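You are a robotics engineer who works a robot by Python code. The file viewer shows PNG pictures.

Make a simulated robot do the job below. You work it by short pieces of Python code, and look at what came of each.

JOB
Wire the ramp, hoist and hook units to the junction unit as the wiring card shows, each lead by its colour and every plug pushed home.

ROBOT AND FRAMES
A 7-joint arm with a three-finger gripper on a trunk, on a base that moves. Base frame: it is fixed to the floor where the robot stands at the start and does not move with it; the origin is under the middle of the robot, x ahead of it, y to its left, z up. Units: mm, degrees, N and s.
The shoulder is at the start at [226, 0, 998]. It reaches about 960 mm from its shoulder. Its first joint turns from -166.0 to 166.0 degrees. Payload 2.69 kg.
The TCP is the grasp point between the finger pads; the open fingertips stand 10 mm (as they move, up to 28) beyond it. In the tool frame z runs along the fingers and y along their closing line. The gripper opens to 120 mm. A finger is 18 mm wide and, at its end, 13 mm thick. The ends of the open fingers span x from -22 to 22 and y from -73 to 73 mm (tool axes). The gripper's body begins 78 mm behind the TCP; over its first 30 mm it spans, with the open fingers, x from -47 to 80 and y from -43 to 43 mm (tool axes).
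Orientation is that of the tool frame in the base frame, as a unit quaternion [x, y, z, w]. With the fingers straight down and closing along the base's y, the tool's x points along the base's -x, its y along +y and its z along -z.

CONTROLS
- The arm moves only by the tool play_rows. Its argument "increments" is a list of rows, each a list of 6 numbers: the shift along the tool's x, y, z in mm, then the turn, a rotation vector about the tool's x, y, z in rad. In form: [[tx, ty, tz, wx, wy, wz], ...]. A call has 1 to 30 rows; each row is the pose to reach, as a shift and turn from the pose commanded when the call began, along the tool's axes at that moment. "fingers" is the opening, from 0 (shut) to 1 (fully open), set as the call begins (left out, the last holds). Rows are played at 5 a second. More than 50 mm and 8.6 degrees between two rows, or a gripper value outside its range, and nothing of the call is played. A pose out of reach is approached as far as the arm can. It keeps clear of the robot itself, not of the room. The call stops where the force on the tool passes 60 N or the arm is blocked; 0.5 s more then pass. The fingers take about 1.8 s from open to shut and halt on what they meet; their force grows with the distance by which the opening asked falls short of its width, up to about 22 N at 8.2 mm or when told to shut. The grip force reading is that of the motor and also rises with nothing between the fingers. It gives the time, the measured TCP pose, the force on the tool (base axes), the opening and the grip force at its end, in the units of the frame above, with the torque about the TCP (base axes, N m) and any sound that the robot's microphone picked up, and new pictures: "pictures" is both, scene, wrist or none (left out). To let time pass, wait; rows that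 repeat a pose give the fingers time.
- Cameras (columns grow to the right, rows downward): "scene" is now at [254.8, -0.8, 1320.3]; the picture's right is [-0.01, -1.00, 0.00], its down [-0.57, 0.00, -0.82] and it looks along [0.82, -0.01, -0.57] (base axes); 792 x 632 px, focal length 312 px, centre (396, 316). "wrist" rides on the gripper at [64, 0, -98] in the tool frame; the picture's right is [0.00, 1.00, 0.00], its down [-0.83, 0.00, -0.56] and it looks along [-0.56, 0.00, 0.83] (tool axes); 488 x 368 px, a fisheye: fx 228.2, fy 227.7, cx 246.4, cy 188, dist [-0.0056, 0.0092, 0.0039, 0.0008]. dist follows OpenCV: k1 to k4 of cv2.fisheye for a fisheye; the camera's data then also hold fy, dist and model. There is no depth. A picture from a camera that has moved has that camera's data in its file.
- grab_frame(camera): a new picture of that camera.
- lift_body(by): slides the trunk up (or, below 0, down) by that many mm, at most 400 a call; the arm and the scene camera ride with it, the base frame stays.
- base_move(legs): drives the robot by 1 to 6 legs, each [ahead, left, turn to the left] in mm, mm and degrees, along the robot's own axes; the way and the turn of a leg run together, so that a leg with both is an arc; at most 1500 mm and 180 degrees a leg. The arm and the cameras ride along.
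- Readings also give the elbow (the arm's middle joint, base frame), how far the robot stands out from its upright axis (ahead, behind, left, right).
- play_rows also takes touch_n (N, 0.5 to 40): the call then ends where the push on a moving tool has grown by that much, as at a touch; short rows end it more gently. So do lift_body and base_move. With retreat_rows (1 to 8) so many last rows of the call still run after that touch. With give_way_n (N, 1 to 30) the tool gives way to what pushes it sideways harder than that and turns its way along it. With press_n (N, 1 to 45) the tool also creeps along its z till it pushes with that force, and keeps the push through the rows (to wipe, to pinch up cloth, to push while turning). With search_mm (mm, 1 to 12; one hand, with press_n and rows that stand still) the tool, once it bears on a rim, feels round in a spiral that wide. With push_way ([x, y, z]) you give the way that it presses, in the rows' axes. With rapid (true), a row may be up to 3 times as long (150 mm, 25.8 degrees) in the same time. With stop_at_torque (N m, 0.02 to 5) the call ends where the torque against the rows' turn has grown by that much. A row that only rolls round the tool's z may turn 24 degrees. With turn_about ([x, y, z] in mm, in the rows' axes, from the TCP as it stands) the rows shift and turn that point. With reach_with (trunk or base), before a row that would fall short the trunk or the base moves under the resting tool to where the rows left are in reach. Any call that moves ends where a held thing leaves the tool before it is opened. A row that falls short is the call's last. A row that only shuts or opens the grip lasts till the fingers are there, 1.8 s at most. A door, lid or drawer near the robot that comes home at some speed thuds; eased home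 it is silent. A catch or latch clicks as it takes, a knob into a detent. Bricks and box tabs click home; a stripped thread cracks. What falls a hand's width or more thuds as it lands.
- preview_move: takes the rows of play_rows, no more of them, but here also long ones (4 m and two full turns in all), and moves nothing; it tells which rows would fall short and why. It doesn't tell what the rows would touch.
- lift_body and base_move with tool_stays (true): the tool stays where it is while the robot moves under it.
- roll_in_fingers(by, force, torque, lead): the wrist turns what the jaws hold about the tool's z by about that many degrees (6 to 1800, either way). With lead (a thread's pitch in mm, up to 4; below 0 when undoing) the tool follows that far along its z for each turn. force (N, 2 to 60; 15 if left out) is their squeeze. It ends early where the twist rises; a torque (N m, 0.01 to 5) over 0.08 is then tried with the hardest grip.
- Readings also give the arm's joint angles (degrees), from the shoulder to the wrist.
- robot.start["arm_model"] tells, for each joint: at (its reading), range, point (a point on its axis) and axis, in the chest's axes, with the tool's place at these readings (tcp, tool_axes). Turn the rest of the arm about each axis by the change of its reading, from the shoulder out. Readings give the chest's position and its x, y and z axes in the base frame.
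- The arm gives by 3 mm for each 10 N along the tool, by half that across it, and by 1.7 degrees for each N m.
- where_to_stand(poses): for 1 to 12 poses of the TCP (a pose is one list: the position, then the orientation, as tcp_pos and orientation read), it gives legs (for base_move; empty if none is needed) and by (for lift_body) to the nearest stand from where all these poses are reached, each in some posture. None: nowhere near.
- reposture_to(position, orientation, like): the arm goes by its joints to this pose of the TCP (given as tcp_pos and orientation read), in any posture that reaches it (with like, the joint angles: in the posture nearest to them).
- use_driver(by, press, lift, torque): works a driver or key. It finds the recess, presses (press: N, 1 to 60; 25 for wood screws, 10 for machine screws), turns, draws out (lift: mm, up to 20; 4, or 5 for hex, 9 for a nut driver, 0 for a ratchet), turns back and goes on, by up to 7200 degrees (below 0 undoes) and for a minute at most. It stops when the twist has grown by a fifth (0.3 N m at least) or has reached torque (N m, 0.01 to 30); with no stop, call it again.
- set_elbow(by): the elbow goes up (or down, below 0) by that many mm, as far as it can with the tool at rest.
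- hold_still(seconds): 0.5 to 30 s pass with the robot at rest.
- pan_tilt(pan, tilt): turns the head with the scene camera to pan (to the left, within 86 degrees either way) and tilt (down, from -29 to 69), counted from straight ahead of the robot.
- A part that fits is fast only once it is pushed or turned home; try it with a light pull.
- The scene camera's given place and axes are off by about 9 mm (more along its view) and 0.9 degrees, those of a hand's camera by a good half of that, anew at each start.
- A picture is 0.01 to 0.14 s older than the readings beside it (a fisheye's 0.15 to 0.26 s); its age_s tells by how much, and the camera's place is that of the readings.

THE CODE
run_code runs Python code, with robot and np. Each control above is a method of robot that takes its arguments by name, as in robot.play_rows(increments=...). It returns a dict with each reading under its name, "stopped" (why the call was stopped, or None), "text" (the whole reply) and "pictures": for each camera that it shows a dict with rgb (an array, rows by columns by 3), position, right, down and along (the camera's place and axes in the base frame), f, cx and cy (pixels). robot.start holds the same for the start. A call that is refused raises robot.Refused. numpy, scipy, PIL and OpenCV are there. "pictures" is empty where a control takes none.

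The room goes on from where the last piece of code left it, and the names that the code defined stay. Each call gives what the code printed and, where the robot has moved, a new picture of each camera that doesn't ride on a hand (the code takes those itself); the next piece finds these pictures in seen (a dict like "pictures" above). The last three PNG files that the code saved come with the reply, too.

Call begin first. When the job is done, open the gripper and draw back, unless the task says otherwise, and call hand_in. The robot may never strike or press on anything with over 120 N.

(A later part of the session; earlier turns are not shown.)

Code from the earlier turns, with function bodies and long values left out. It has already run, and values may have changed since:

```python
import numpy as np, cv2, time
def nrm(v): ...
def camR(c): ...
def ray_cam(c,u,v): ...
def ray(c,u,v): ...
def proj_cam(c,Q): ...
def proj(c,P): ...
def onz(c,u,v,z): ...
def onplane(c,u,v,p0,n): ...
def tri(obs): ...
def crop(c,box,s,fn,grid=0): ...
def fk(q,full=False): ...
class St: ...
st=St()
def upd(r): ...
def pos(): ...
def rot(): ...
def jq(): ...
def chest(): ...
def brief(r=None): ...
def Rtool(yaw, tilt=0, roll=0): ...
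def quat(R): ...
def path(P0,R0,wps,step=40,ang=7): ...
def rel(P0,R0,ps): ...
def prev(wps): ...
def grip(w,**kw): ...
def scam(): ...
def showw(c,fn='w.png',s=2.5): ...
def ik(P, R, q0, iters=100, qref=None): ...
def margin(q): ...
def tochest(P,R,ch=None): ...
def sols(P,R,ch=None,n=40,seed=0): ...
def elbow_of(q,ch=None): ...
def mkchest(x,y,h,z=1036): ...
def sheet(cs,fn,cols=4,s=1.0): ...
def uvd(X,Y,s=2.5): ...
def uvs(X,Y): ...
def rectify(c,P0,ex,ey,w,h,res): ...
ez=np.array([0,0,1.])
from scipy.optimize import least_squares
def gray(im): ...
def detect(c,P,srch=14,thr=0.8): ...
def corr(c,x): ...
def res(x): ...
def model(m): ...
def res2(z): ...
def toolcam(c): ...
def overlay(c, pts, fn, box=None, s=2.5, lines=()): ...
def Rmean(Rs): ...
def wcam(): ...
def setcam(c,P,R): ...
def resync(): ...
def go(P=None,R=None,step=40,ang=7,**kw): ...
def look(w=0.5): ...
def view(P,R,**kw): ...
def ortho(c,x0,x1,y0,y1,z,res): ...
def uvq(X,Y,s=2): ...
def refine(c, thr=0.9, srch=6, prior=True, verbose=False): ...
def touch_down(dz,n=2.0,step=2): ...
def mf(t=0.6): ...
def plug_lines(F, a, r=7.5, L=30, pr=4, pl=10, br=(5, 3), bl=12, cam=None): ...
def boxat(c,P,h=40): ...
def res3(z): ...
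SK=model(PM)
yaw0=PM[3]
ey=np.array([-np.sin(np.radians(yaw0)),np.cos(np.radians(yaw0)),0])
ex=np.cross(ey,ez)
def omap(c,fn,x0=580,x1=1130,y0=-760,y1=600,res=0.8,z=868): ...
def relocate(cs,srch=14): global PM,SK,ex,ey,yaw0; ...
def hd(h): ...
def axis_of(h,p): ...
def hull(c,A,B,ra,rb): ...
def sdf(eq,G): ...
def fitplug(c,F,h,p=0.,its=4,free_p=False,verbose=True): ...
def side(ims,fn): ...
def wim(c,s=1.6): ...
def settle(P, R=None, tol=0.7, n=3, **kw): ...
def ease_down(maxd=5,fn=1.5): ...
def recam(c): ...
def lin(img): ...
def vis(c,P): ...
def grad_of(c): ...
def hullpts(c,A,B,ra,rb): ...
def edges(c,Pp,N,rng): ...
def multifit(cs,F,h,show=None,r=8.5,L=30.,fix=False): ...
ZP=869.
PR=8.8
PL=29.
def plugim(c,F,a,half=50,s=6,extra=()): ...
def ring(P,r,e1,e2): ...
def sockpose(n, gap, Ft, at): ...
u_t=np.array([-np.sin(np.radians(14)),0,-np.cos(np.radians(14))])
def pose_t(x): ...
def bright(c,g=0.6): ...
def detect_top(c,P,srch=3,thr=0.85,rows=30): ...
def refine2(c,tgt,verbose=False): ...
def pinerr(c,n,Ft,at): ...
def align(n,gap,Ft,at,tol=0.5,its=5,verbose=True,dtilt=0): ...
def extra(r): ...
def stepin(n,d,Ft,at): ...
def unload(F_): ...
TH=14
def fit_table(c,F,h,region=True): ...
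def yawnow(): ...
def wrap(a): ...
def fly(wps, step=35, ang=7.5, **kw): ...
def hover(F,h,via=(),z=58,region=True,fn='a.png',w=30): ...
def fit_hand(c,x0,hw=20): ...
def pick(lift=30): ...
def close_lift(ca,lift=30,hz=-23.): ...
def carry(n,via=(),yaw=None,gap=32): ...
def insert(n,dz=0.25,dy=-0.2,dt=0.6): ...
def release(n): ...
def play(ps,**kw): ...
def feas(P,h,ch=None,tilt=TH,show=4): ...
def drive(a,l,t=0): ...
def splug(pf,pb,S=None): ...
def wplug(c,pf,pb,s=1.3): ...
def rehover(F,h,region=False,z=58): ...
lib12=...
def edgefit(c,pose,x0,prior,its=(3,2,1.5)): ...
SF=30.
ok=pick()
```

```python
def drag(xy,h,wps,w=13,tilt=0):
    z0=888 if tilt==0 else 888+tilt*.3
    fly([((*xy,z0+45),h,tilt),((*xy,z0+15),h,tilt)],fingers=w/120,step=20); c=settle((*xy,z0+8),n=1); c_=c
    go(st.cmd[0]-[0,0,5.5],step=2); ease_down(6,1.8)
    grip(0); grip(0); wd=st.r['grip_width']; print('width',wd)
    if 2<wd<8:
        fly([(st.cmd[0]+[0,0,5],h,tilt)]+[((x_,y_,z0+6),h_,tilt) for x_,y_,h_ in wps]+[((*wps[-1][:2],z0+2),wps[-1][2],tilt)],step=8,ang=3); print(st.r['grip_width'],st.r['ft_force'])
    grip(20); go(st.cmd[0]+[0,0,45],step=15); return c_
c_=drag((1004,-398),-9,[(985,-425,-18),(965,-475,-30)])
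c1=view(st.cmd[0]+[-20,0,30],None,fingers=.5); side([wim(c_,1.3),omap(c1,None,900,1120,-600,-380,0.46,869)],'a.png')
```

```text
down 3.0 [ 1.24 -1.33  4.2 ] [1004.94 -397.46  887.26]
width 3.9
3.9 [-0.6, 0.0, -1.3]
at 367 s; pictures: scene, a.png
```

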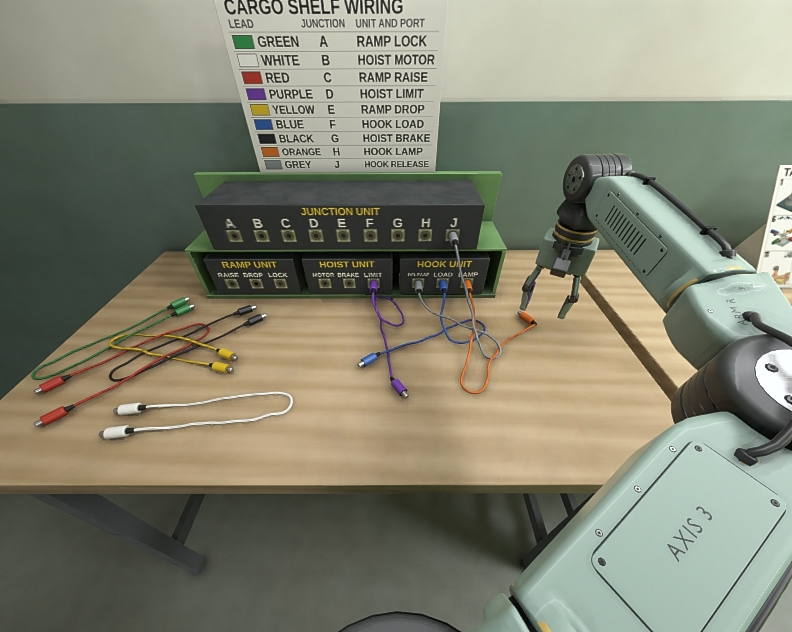

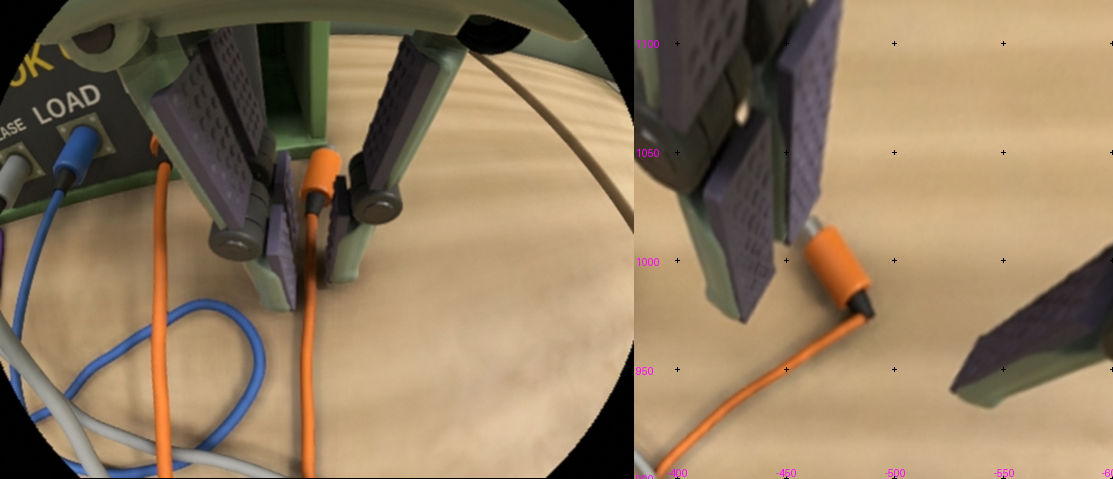

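```python
def reorient(F,h,F2,h2,back=9.,zl=8,via=()):
    # upright grasp with the rear finger clear of the cable; F is `back` mm ahead of the TCP
    F=np.array([F[0],F[1],ZP],float); F2=np.array([F2[0],F2[1],ZP],float)
    fly([(F-(back+12)*hd(h)+[0,0,85],h,0),(F-(back+12)*hd(h)+[0,0,60],h,0)],fingers=30/120,step=20); c=look(); F,h,err=fit_table(c,F,h,True)
    im=plugim(bright(c,.8),F,hd(h),48,5)
    if err>.33: im.save('b.png'); print('bad fit'); return False
    settle(F-back*hd(h)+[0,0,30],Rtool(h,0),n=1,step=12); st.yaw=h
    go(st.cmd[0]-[0,0,8],step=2.5); F_=mf(); print(F_)
    grip(21); grip(0); print('width',st.r['grip_width']); im.save('b.png')
    if not 16<st.r['grip_width']<20: return False
    z=st.cmd[0][2]; B=F-41*hd(h); B2=F2-41*hd(h2); n=max(2,int(abs(h2-h)/15)+1); wps=[(st.cmd[0]+[0,0,zl],h,0)]+list(via)
    for i in range(1,n+1):
        hh=h+(h2-h)*i/n; P=B+(B2-B)*i/n+(41-back)*hd(hh); P[2]=z+zl; wps.append((P,hh,0))
    fly(wps,step=15,ang=6); fly([(np.r_[P[:2],z+.5],h2,0)],step=3); print(mf())
    grip(30); go(st.cmd[0]+[0,0,30],step=15); return True
if reorient((1009,-466),33,(1001,-522),-50):
    hover((1001,-522),-50)
```

```text
plug [1008.59 -465.25  869.  ] h 33.0 dil 0.05 err 0.18
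[-0.06 -0.26  0.24]
width 17.4
[ 0.1  -0.17  0.22]
  plug [ 996.87 -520.64  869.  ] h -59.6 dil -0.04 err 0.19
  q [ 65.6 103.  -89.5  72.2  90.3 -87.4  59.8] elb [588.7, -485.5, 1119.0]
at 384 s; pictures: scene, b.png, a.png
```

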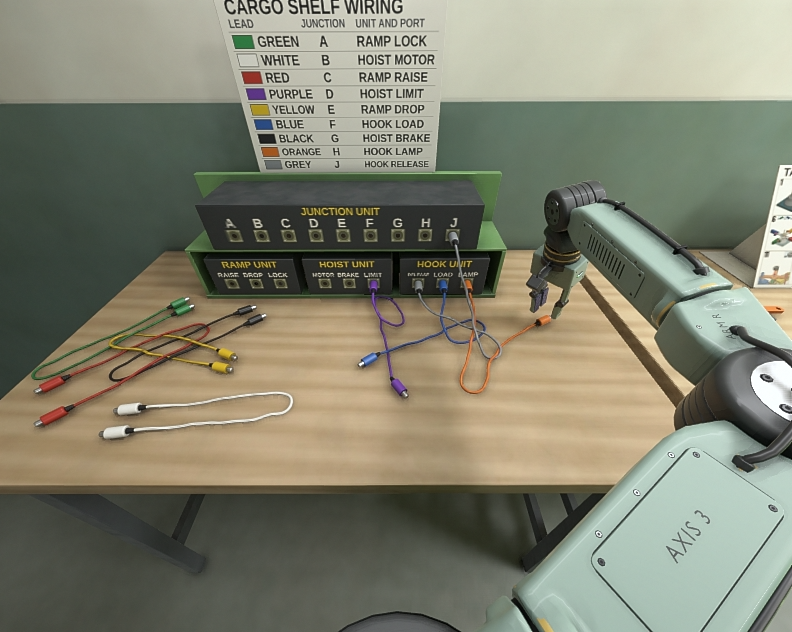

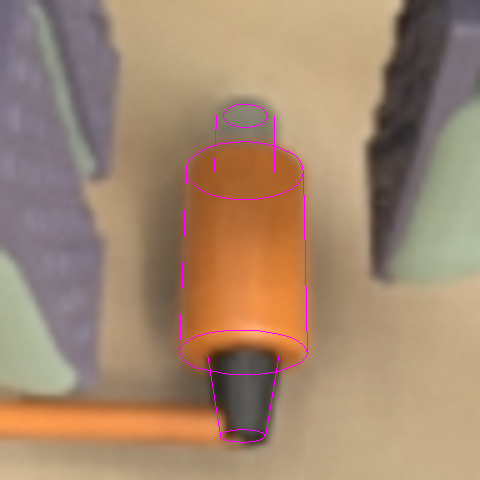

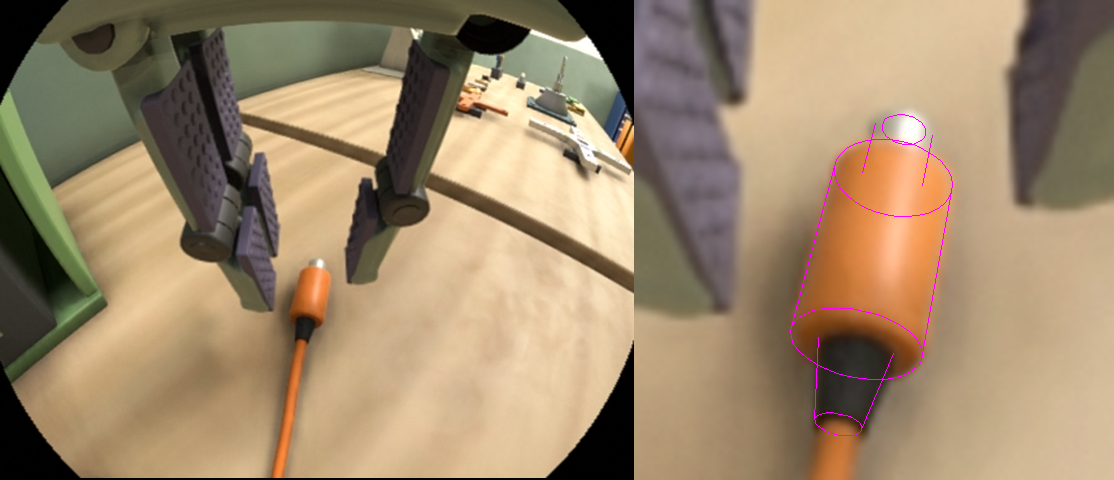

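```python
lib13 = r'''
def insert(n,dz=0.2,dy=0.,dt=0.6):
    Ft,at=pose_t(st.x); Ft=Ft-dz*u_t-np.array([0,dy,0])
    go(*sockpose(n,17,Ft,at),step=8)
    align(n,14,Ft,at,tol=.6,verbose=False,dtilt=dt); snap=False; log=[]
    for d in [3.5,2.5,2.5,2.5,2,2,2,1.5,1.5,1.5,1.5,1.5]:
        c,tip,F_,e=stepin(n,d,Ft,at); log.append((tip,F_,e))
        if 'snap' in str(e): snap=True; break
        if np.linalg.norm(F_)>20 or (tip[0]<2.2 and F_[0]<-7.5) or np.linalg.norm(F_[1:])>9: break
        if np.linalg.norm(F_[1:])>2.0: go(st.cmd[0]+np.clip(F_[1]*.15,-.8,.8)*ey+np.clip(F_[2]*.2,-.8,.8)*ez)
    for i in range(4):
        if snap and F_[0]>-14.5: c,tip,F_,e=stepin(n,1.3,Ft,at); log.append((tip,F_,e))
    print('  depth/force:',' '.join('%.1f/%.0f%s'%(t[0],-f[0],'*' if e else '') for t,f,e in log),'| last',tip,F_)
    st.Fl=F_; unload(F_)
    if not snap: print('NO SNAP',log); side([wim(c,1.3),plugim(bright(c,.7),c['tcp']+c['R']@Ft,c['R']@at,48,5,[ring(SK[n],12,ey,ez)])],'b.png')
    return snap
def stepin(n,d,Ft,at):
    r=go(st.cmd[0]+d*ex); e1=extra(r); r=upd(robot.hold_still(seconds=.5)); F_=np.array([ex,ey,ez])@r['mean force']; e1.update(extra(r))
    c,ob=refine2(wcam(),n); tip,an=pinerr(c,n,Ft,at)
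    return c,tip,F_,e1
def unload(F_):
    for i in range(4):
        if abs(F_[0])<4: break
        go(st.cmd[0]+ex*F_[0]*0.3); F_=np.array([ex,ey,ez])@mf(.5)
'''
open('lib13.py','w').write(lib13); exec(lib13)
ok=pick()
if ok: print(carry('H',via=[((930,-470,980),-30),((900,-380,1050),-5),((920,-260,1075),0)]))
```

```text
plug [ 998.14 -521.35  869.  ] h -59.9 dil 0.06 err 0.19
  contact [-0.09 -0.86  4.08] z 893.2
  before [ 30.52  -0.19 -23.    -0.31  -0.     0.04]
  width 17.5 17.5 F [0.13, -0.16, -0.43]
  in hand [ 31.32   0.99 -23.     0.3   -0.    -0.32] err 0.25
  F [-0.33, -0.1, -0.02] w 17.5 q [ 48.1 110.3 -76.7  75.3  99.2 -95.2  31.9] elb [656.8, -403.5, 1171.6]
  in hand [ 31.73   0.6  -23.    -0.79  -0.     0.04] err 0.24
True
at 402 s; pictures: scene, a.png, b.png
```

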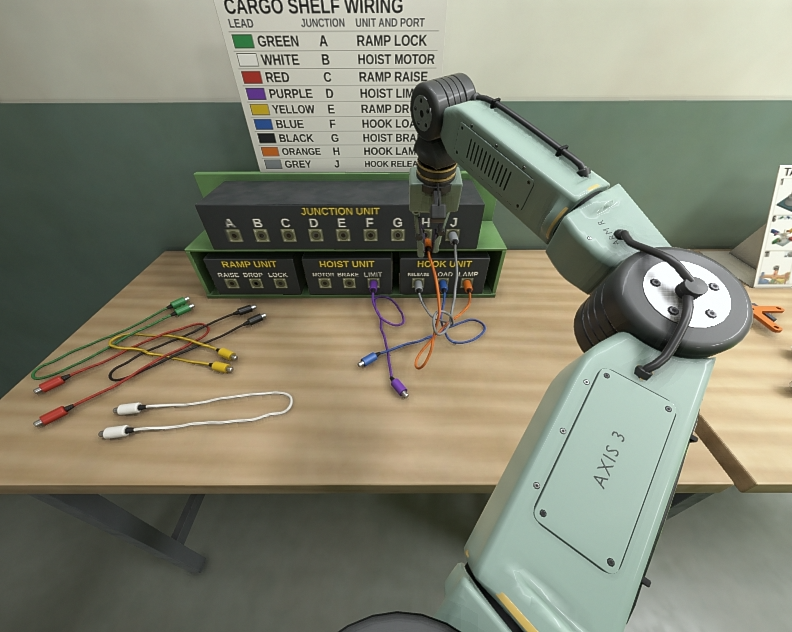

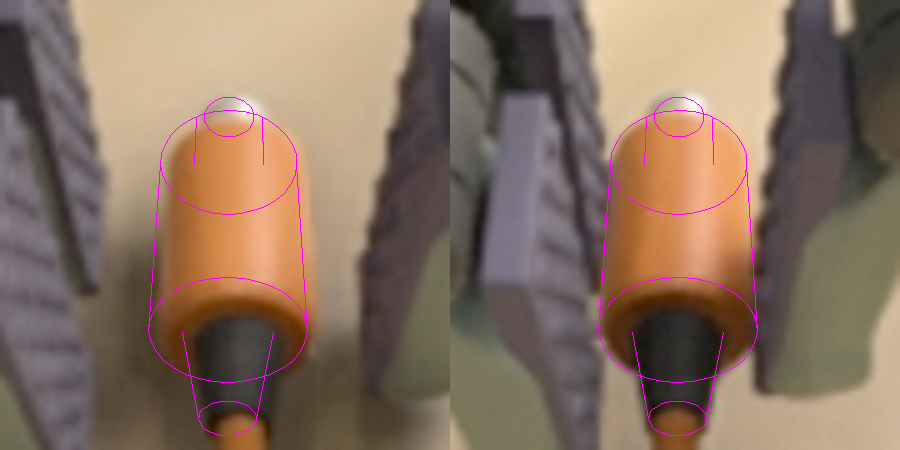

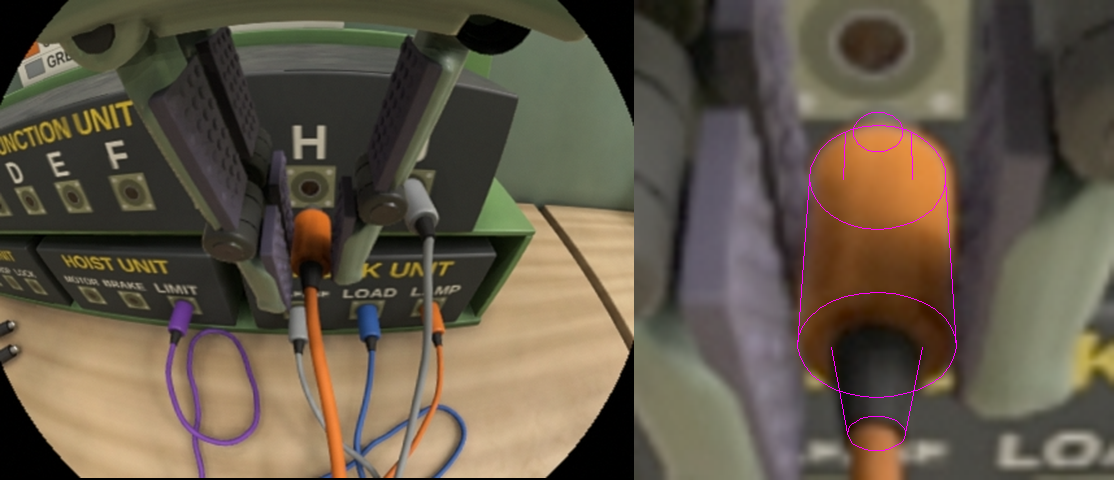

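```python
st.x[0]=30.8
if insert('H'):
    release('H')
    fly([((960,-160,1110),-20)],fingers=.8); c1=view((990,-150,1075),Rtool(-45,14)); st.yaw=-45; c1,_=refine(c1,verbose=True)
    side([plugim(bright(c1,.7),SK[n],ex,32,6) for n in ('H','J','RELEASE','LOAD','LAMP')],'a.png')
```

```text
depth/force: 0.1/1 1.5/4 3.4/6 4.7/11 7.7/10* 7.7/10 9.0/12 9.2/18 | last [9.16 0.73 0.03] [-17.72   1.41  -0.29]
['E', 'G', 'MOTOR', 'BRAKE'] dP [ 0.12  0.08 -0.57] dR [0.05 0.03 0.06] rms 0.03
at 421 s; pictures: scene, b.png, a.png
```

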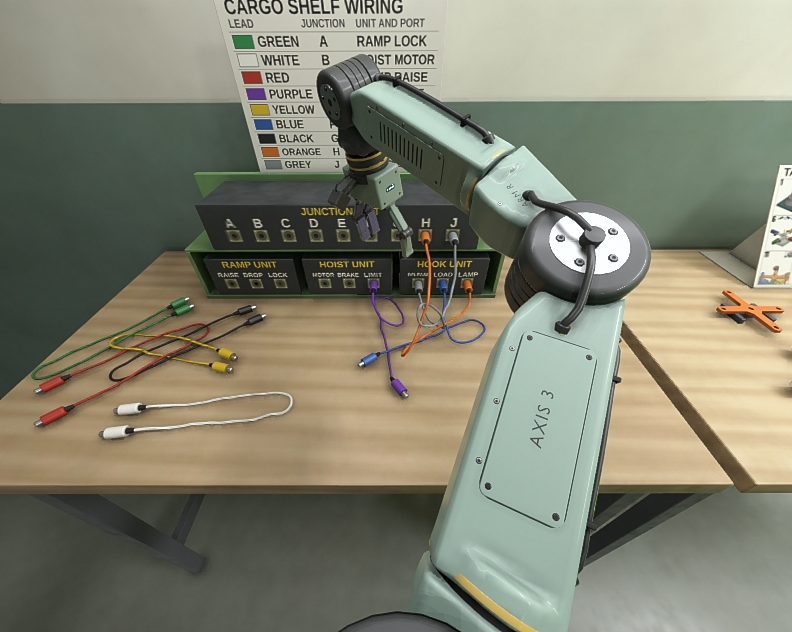

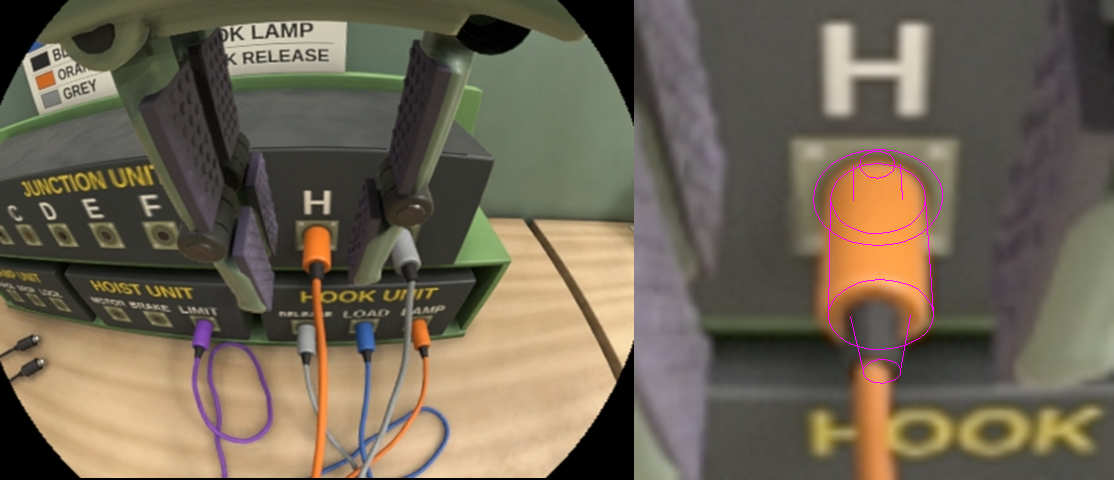

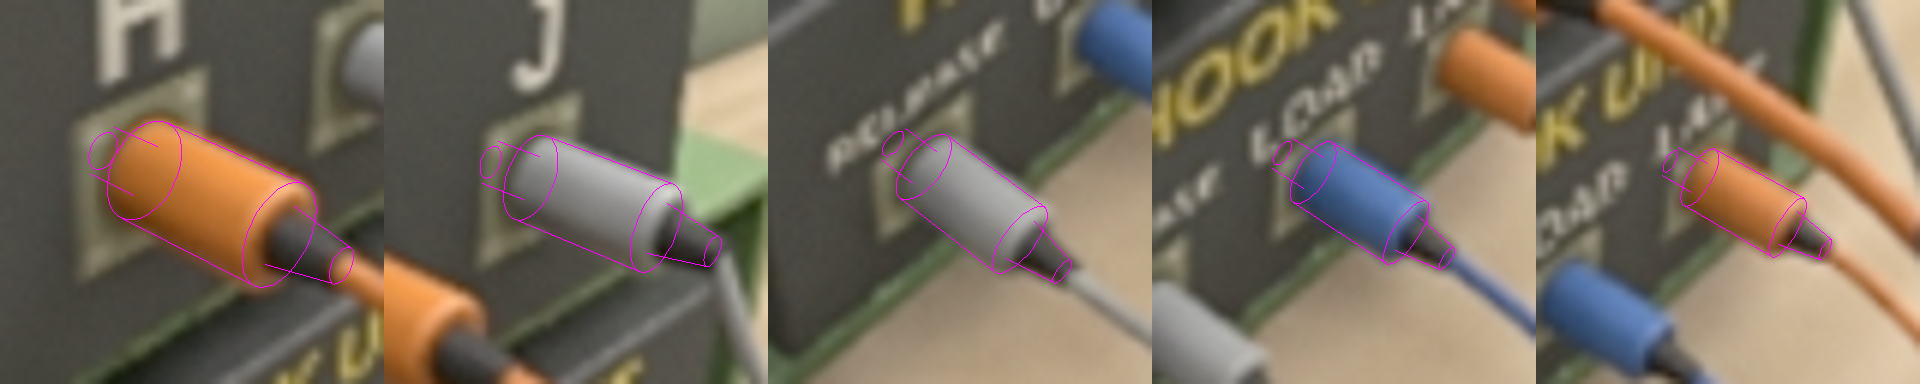

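```python
lib14 = r'''
def gapfit(c,n):
    pose=lambda x:(SK[n]-x[0]*ex,nrm(ex+np.radians(x[1])*ey+np.radians(x[2])*ez))
    x,err=edgefit(c,pose,[0,0,0,-.2],lambda x:[x[1]*.3,x[2]*.3],its=(2,1.5,1.2)); return x,err
def gaps(c,ns):
    c,k=refine(c)
    return ' | '.join('%s %.1f (%.0f,%.0f) e%.2f'%(n,*gapfit(c,n)[0][:3],gapfit(c,n)[1]) for n in ns)+' k=%d'%k
'''
open('lib14.py','w').write(lib14); exec(lib14)
print(gaps(c1,('H','J','RELEASE','LOAD','LAMP')))
fly([((970,-110,1040),-45),((990,-130,975),-55,10)]); c2=look(); print(gaps(c2,('RELEASE','LOAD','LAMP','LIMIT')))
fly([((985,-40,970),-55,10)]); c3=look(); print(gaps(c3,('RELEASE','LOAD','LIMIT')))
side([wim(c2,1.3),wim(c3,1.3)],'a.png')
```

```text
H 0.3 (-1,0) e0.12 | J 1.6 (-0,0) e0.14 | RELEASE 1.8 (1,-1) e0.22 | LOAD -0.3 (1,-1) e0.19 | LAMP -0.0 (0,-0) e0.18 k=4
RELEASE 1.2 (0,-1) e0.16 | LOAD -1.0 (1,-1) e0.20 | LAMP -0.2 (0,-1) e0.26 | LIMIT 0.8 (3,-1) e0.19 k=2
RELEASE 0.1 (1,-2) e0.25 | LOAD -1.0 (1,-3) e0.36 | LIMIT 0.8 (4,-3) e0.29 k=0
at 424 s; pictures: scene, a.png
```

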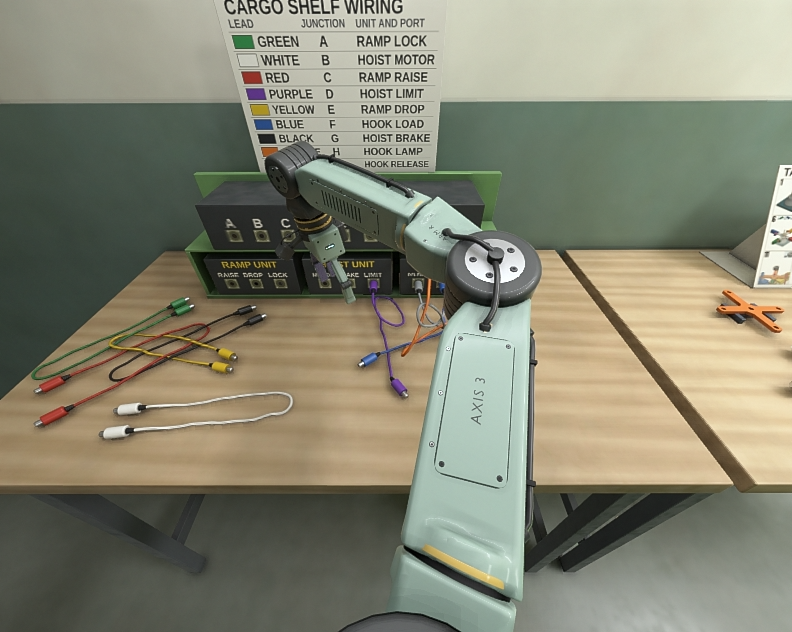

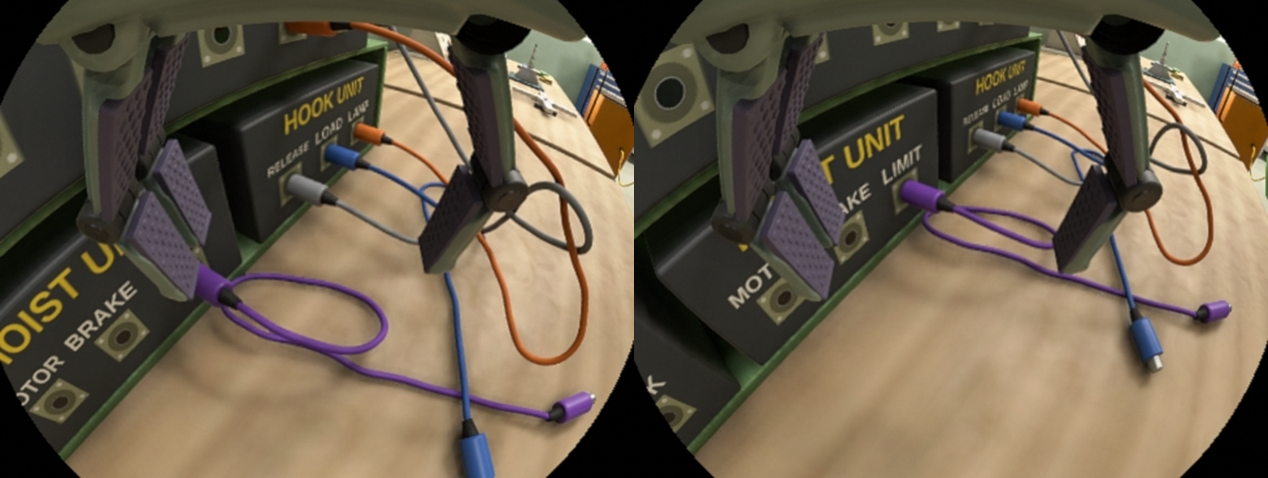

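```python
lib15 = r'''
def repush(n,roll=0,via=(),fmax=16.5):
    R=Rtool(yaw0,TH,roll); Ft,at=pose_t([31.5,.8,-20,0,0]); P=SK[n]-1.0*ex-R@Ft; up=R@u_t
    play(path(*st.cmd,[(np.asarray(v[0],float),v[1]) for v in via]+[(P+40*up-45*ex,R),(P+32*up-8*ex,R)],25,6),fingers=32/120); st.yaw=yaw0
    go(P+32*up-3*ex,R,step=5); c,ob=refine2(look(),n); off=st.cmd[0]-c['tcp']
    go(P+off,step=6); c,ob=refine2(look(),n); e=P-c['tcp']; F0=np.array(st.r['mean force'])
    if np.linalg.norm(e)>.7: go(st.cmd[0]+e); c,ob=refine2(look(),n); e=P-c['tcp']
    print('  at',e,'F',F0,ob)
    if np.linalg.norm(F0)>3: print('contact!'); return
    grip(22); grip(0); F_=np.array([ex,ey,ez])@mf(.5); print('  w',st.r['grip_width'],F_); log=[]
    c,ob=refine2(wcam(),n); t0=pinerr(c,n,Ft,at)[0]
    for i in range(9):
        c,tip,F_,e=stepin(n,2 if F_[0]>-9 else 1.3,Ft,at); log.append('%.1f/%.0f%s'%(tip[0]-t0[0],-F_[0],e or ''))
        if F_[0]<-fmax or np.linalg.norm(F_)>21: break
    print('  ',' '.join(log),F_); unload(F_); grip(33)
    go(st.cmd[0]+32*up-10*ex,step=10); go(st.cmd[0]+10*up-35*ex,step=20); c=look()
    side([wim(c,1.0)],'b.png')
'''
open('lib15.py','w').write(lib15); exec(lib15)
print(st.r['mean force'])
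fly([((950,-45,985),-45,10)],fingers=32/120); fly([((950,-100,985),yaw0)])
repush('LIMIT')
repush('J',via=[((950,-130,1100),Rtool(yaw0,14)),((960,-285,1105),Rtool(yaw0,14))])
```

```text
[0.56, 0.26, 0.39]
  at [-0.07 -0.48 -0.93] F [0.23 0.44 0.22] ['MOTOR']
  w 17.9 [-0.45 -0.41  0.03]
   -0.3/6 0.0/8 1.2/13 1.7/17 [-17.15  -0.17  -0.02]
  at [-0.66 -0.09 -0.11] F [ 0.05 -0.51  0.34] ['F', 'G']
  w 18.0 [-0.36  0.85 -0.11]
   -0.6/6 -0.6/9 -0.3/10 1.1/10 0.8/16 1.3/21 [-21.43  -1.22   0.35]
at 463 s; pictures: scene, b.png
```

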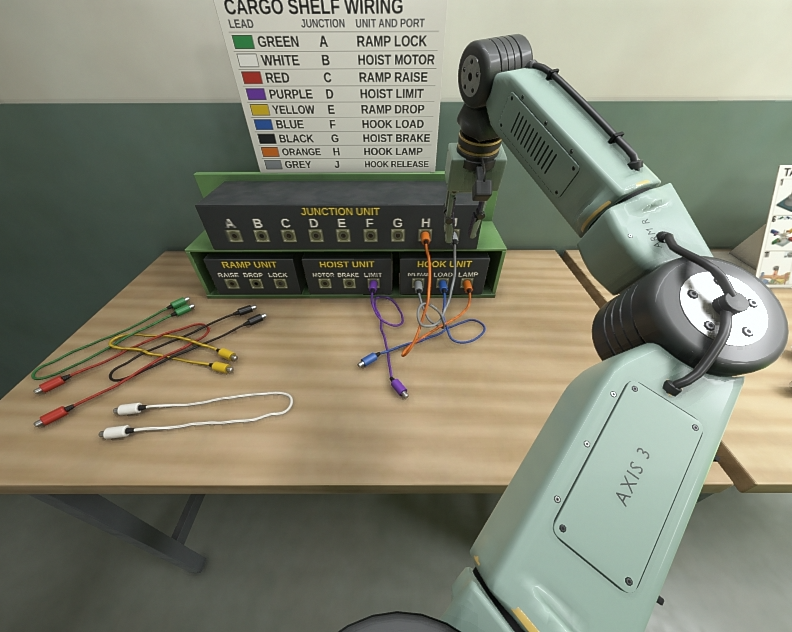

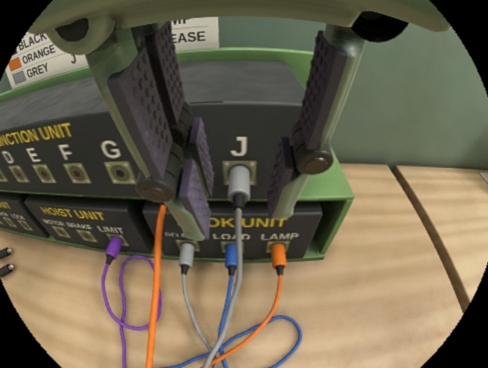

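```python
repush('LAMP',22,via=[((960,-400,1105),Rtool(yaw0,14)),((980,-385,1010),Rtool(yaw0,14,22))],fmax=15.5)
play(path(*st.cmd,[((970,-400,1020),Rtool(yaw0,14,22)),((940,-390,1110),Rtool(yaw0,14))],30,6))
repush('RELEASE',-35,via=[((940,-120,1110),Rtool(yaw0,14)),((970,-140,1000),Rtool(yaw0,14,-35))],fmax=15.5)
```

```text
at [ 0.06 -0.32  1.6 ] F [-0.01  0.02  0.09] []
  w 17.7 [-0.22  1.34  0.26]
   0.2/6 1.0/12 1.0/15 1.1/18 [-17.82   1.43   0.01]
  at [ 0.35 -0.12 -0.03] F [ 0.1   0.21 -0.05] []
  w 17.9 [-0.79  1.03 -0.12]
   -1.0/7 1.1/9 0.9/13 1.2/19 [-19.02   0.9   -0.84]
at 500 s; pictures: scene, b.png
```

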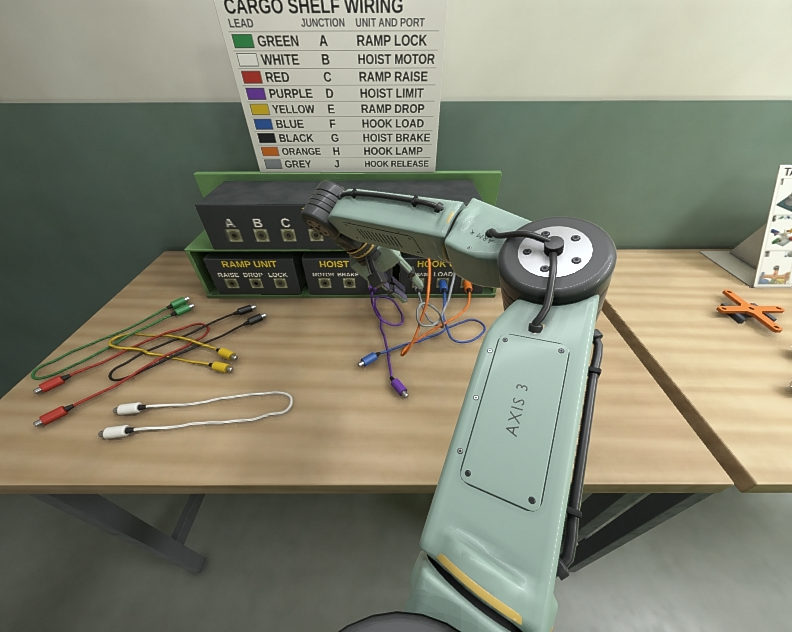

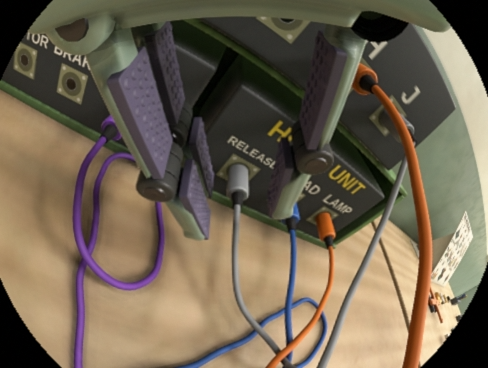

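```python
play(path(*st.cmd,[((950,-120,1010),Rtool(yaw0,14,-30)),((880,-80,1060),Rtool(yaw0,14))],30,6)); st.yaw=yaw0
drive(75,320)
hover((983.2,150.5),-48,via=[((900,170,1010),-30)])
```

```text
[225.8, 128.8, 2.9] None [-616.0, -3.0]
  plug [983.3  150.76 869.  ] h -47.7 dil -0.28 err 0.12
  q [ 48.8 109.  -86.7 105.8  95.7 -92.2 108. ] elb [715.9, -79.4, 1157.3]
at 509 s; pictures: scene, a.png
```

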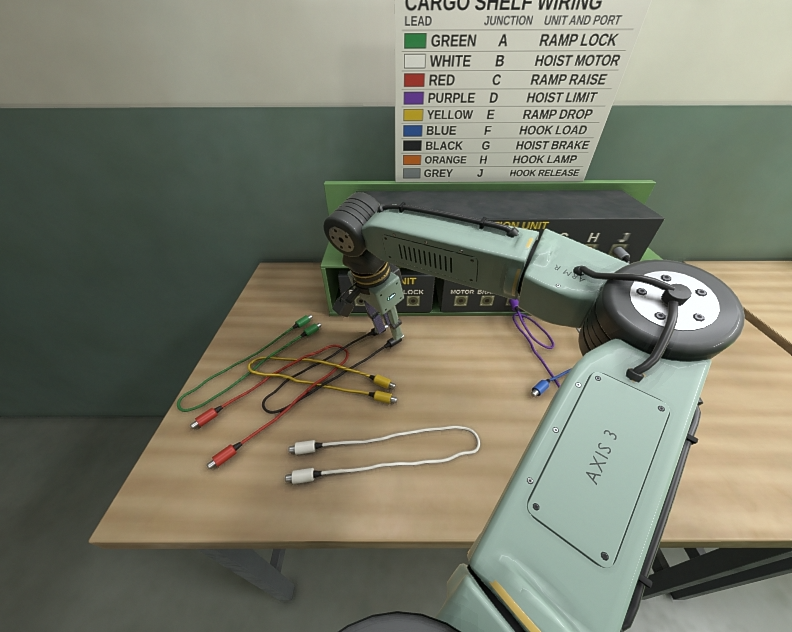

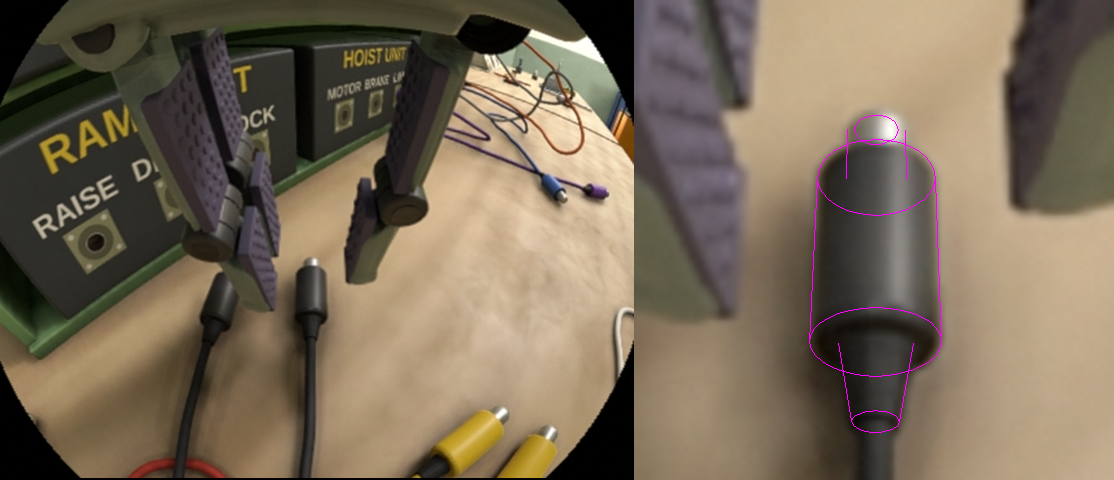

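```python
def place(F,h,via=(),zl=25):
    Ft,at=pose_t(st.x); P=np.array([F[0],F[1],ZP])-Rtool(h,TH)@Ft
    fly(list(via)+[(P+[0,0,zl],h)],step=15,ang=5); c=look(); go(st.cmd[0]+[0,0,P[2]+1.2-c['tcp'][2]],step=5); print('  set down',mf())
    grip(30); go(st.cmd[0]+[0,0,35],step=15)
if pick(15):
    place((908,105),-86,zl=15)
    hover((1014.6,186.5),-50,via=[((940,200,975),-55)],z=50)
```

```text
plug [983.54 150.01 869.  ] h -47.4 dil -0.43 err 0.18
  contact [ 1.14 -0.7   2.58] z 893.3
  before [ 29.5    0.56 -23.     0.41  -0.    -0.49]
  width 18.1 18.1 F [0.26, 0.22, -0.41]
  in hand [ 30.05   0.82 -23.     0.16  -0.    -0.4 ] err 0.22
  set down [ 0.26 -0.02  0.61]
  plug [1017.06  188.88  869.  ] h -53.1 dil -0.27 err 0.12
  q [ 40.1 107.1 -88.7  97.8  94.  -94.2 110.3] elb [750.4, -42.1, 1146.3]
at 528 s; pictures: scene, a.png
```

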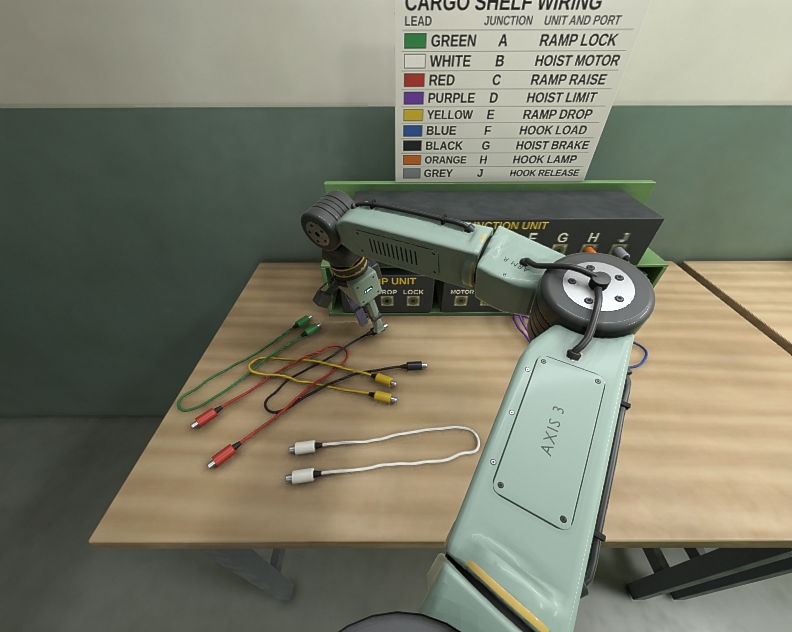

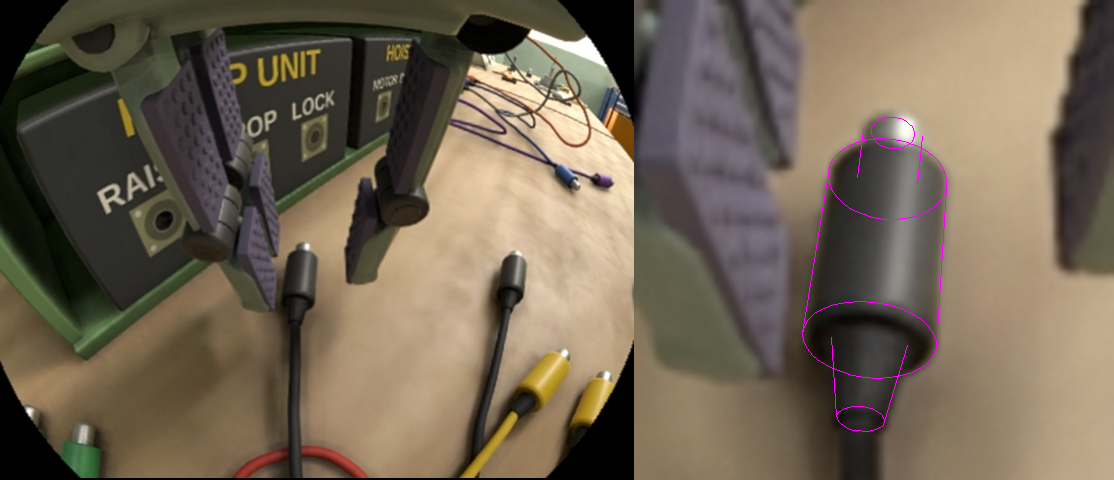

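```python
if pick(10):
    fly([((975,190,915),-60),((965,120,935),-70),((965,40,945),-50)],step=15,ang=5); print(mf())
    omap(scam(),'b.png',650,1100,-250,600,0.8)
```

```text
plug [1017.47  189.22  869.  ] h -52.4 dil -0.60 err 0.15
  contact [ 0.11 -0.52  2.71] z 892.5
  before [ 30.11  -0.11 -23.     0.27   0.    -0.53]
  width 17.4 17.4 F [0.1, 0.4, -0.27]
  in hand [ 30.28   0.44 -23.    -0.57   0.    -0.54] err 0.25
[-0.03  0.37 -0.09]
at 543 s; pictures: scene, a.png, b.png
```

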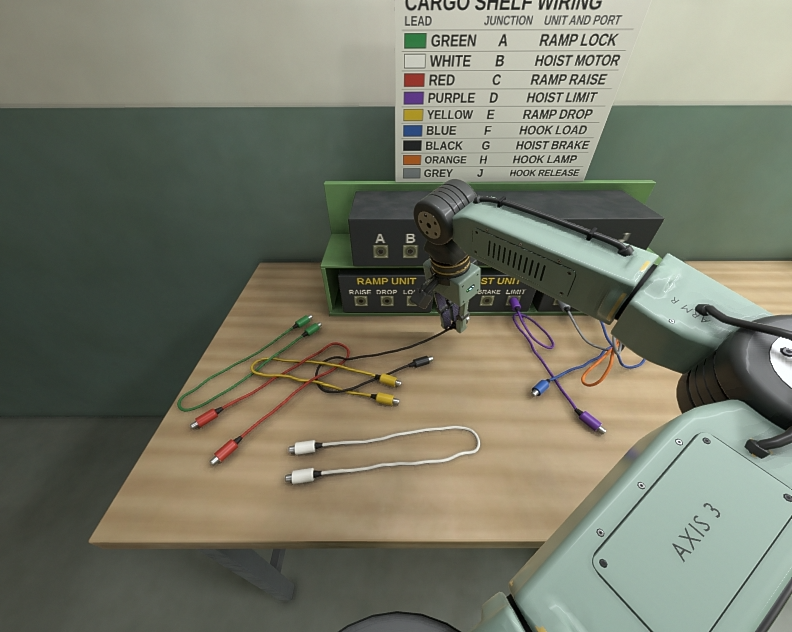

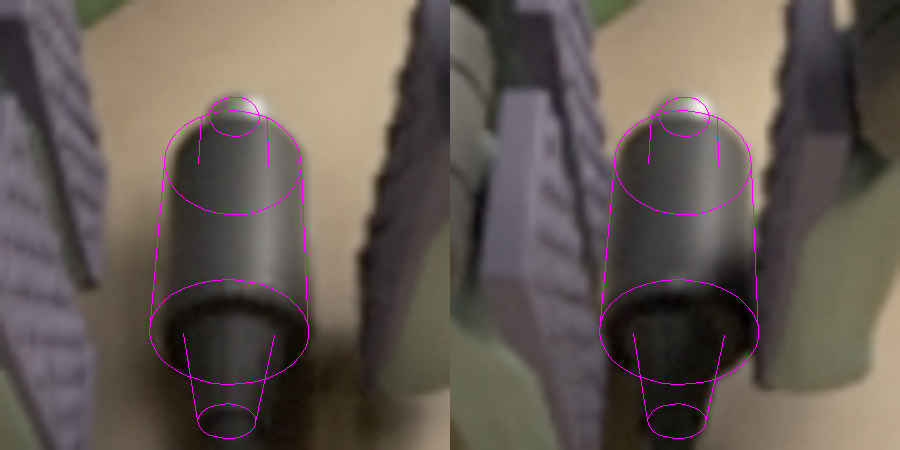

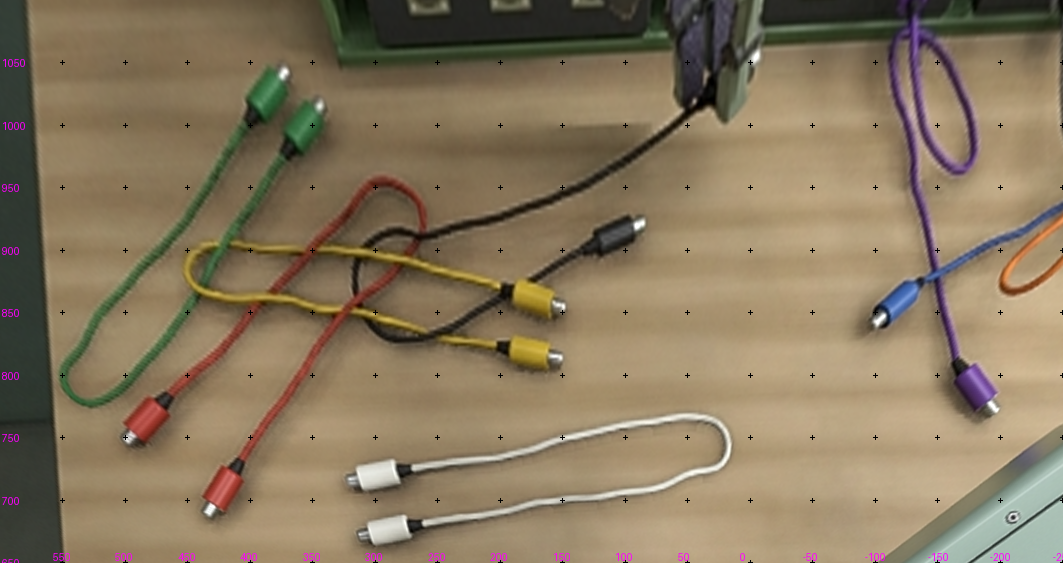

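```python
st.x[0]=30.0; st.x[1]=.7
ok=carry('BRAKE'); print(ok)
if ok and insert('BRAKE'):
    release('BRAKE')
    fly([((930,60,1000),0,0),((860,200,1010),0,-8)],fingers=1.0); c1=look()
    omap(c1,'a.png',740,1070,-30,430,0.45,867)
```

```text
F [-0.11, 0.54, -0.17] w 17.4 q [ 71.2  98.8 -80.1  93.1  93.7 -86.4  23.8] elb [616.8, -177.3, 1099.5]
  in hand [ 30.43   0.67 -23.    -0.65   0.    -0.25] err 0.34
True
  depth/force: -0.9/1 1.3/4 3.4/5 4.2/9 5.0/12 8.1/10* 8.7/10 9.6/13 9.5/18 | last [9.46 0.44 0.63] [-18.     0.96  -0.81]
at 569 s; pictures: scene, b.png, a.png
```

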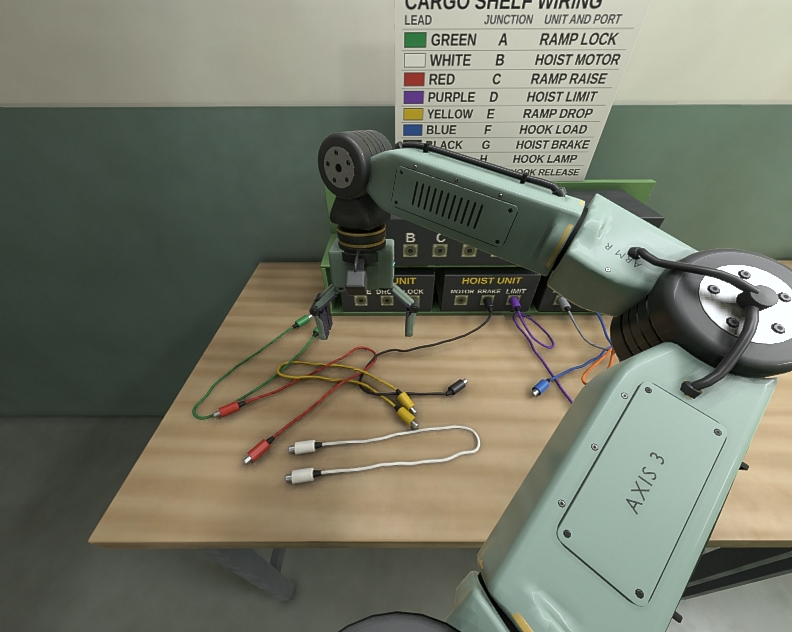

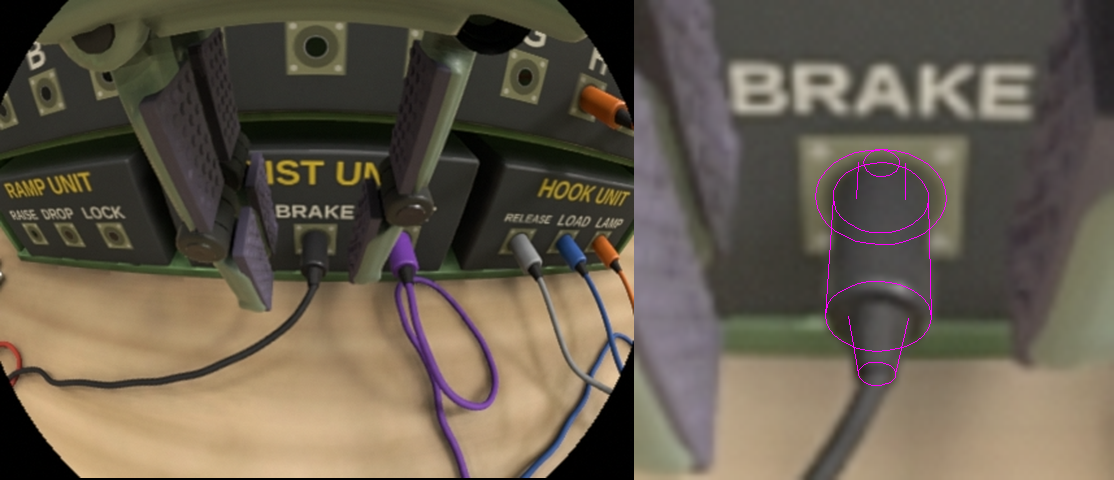

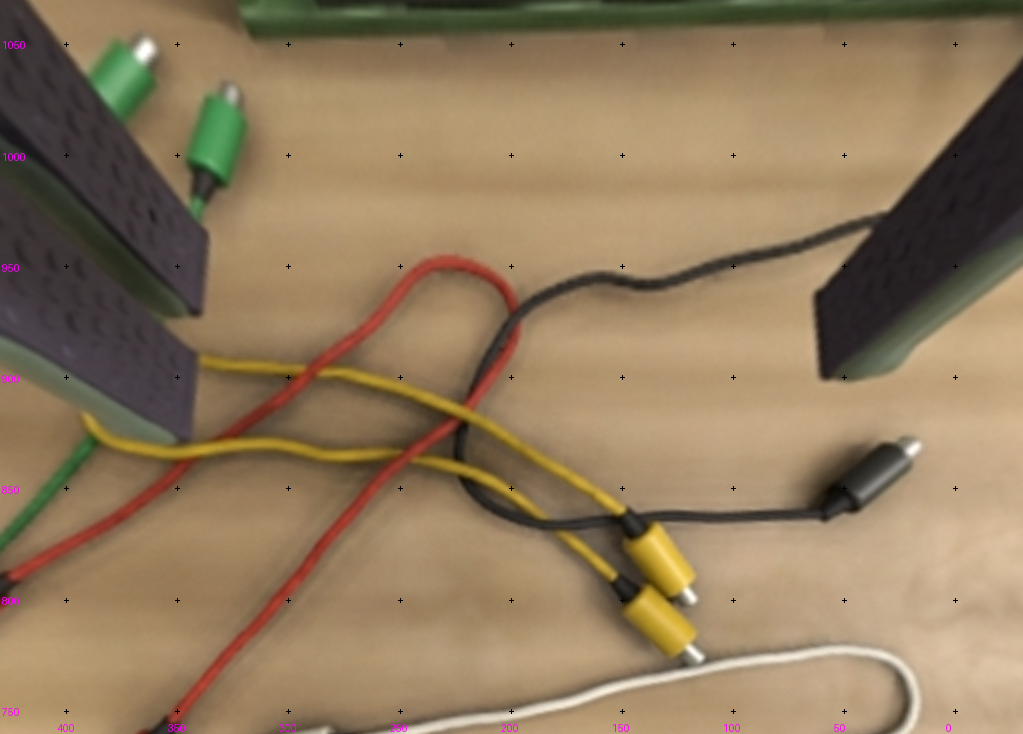

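```python
fly([((850,165,935),0,-5)],fingers=.8); ca_=look()
fly([((840,150,930),-80,-5)]); cb_=look(); print(jq())
side([omap(k,None,760,920,80,250,0.24,868) for k in (ca_,cb_)],'a.png')
```

```text
[ 68.9 109.7 -79.4 122.3 115.5 -84.6 137.5]
at 574 s; pictures: scene, a.png
```

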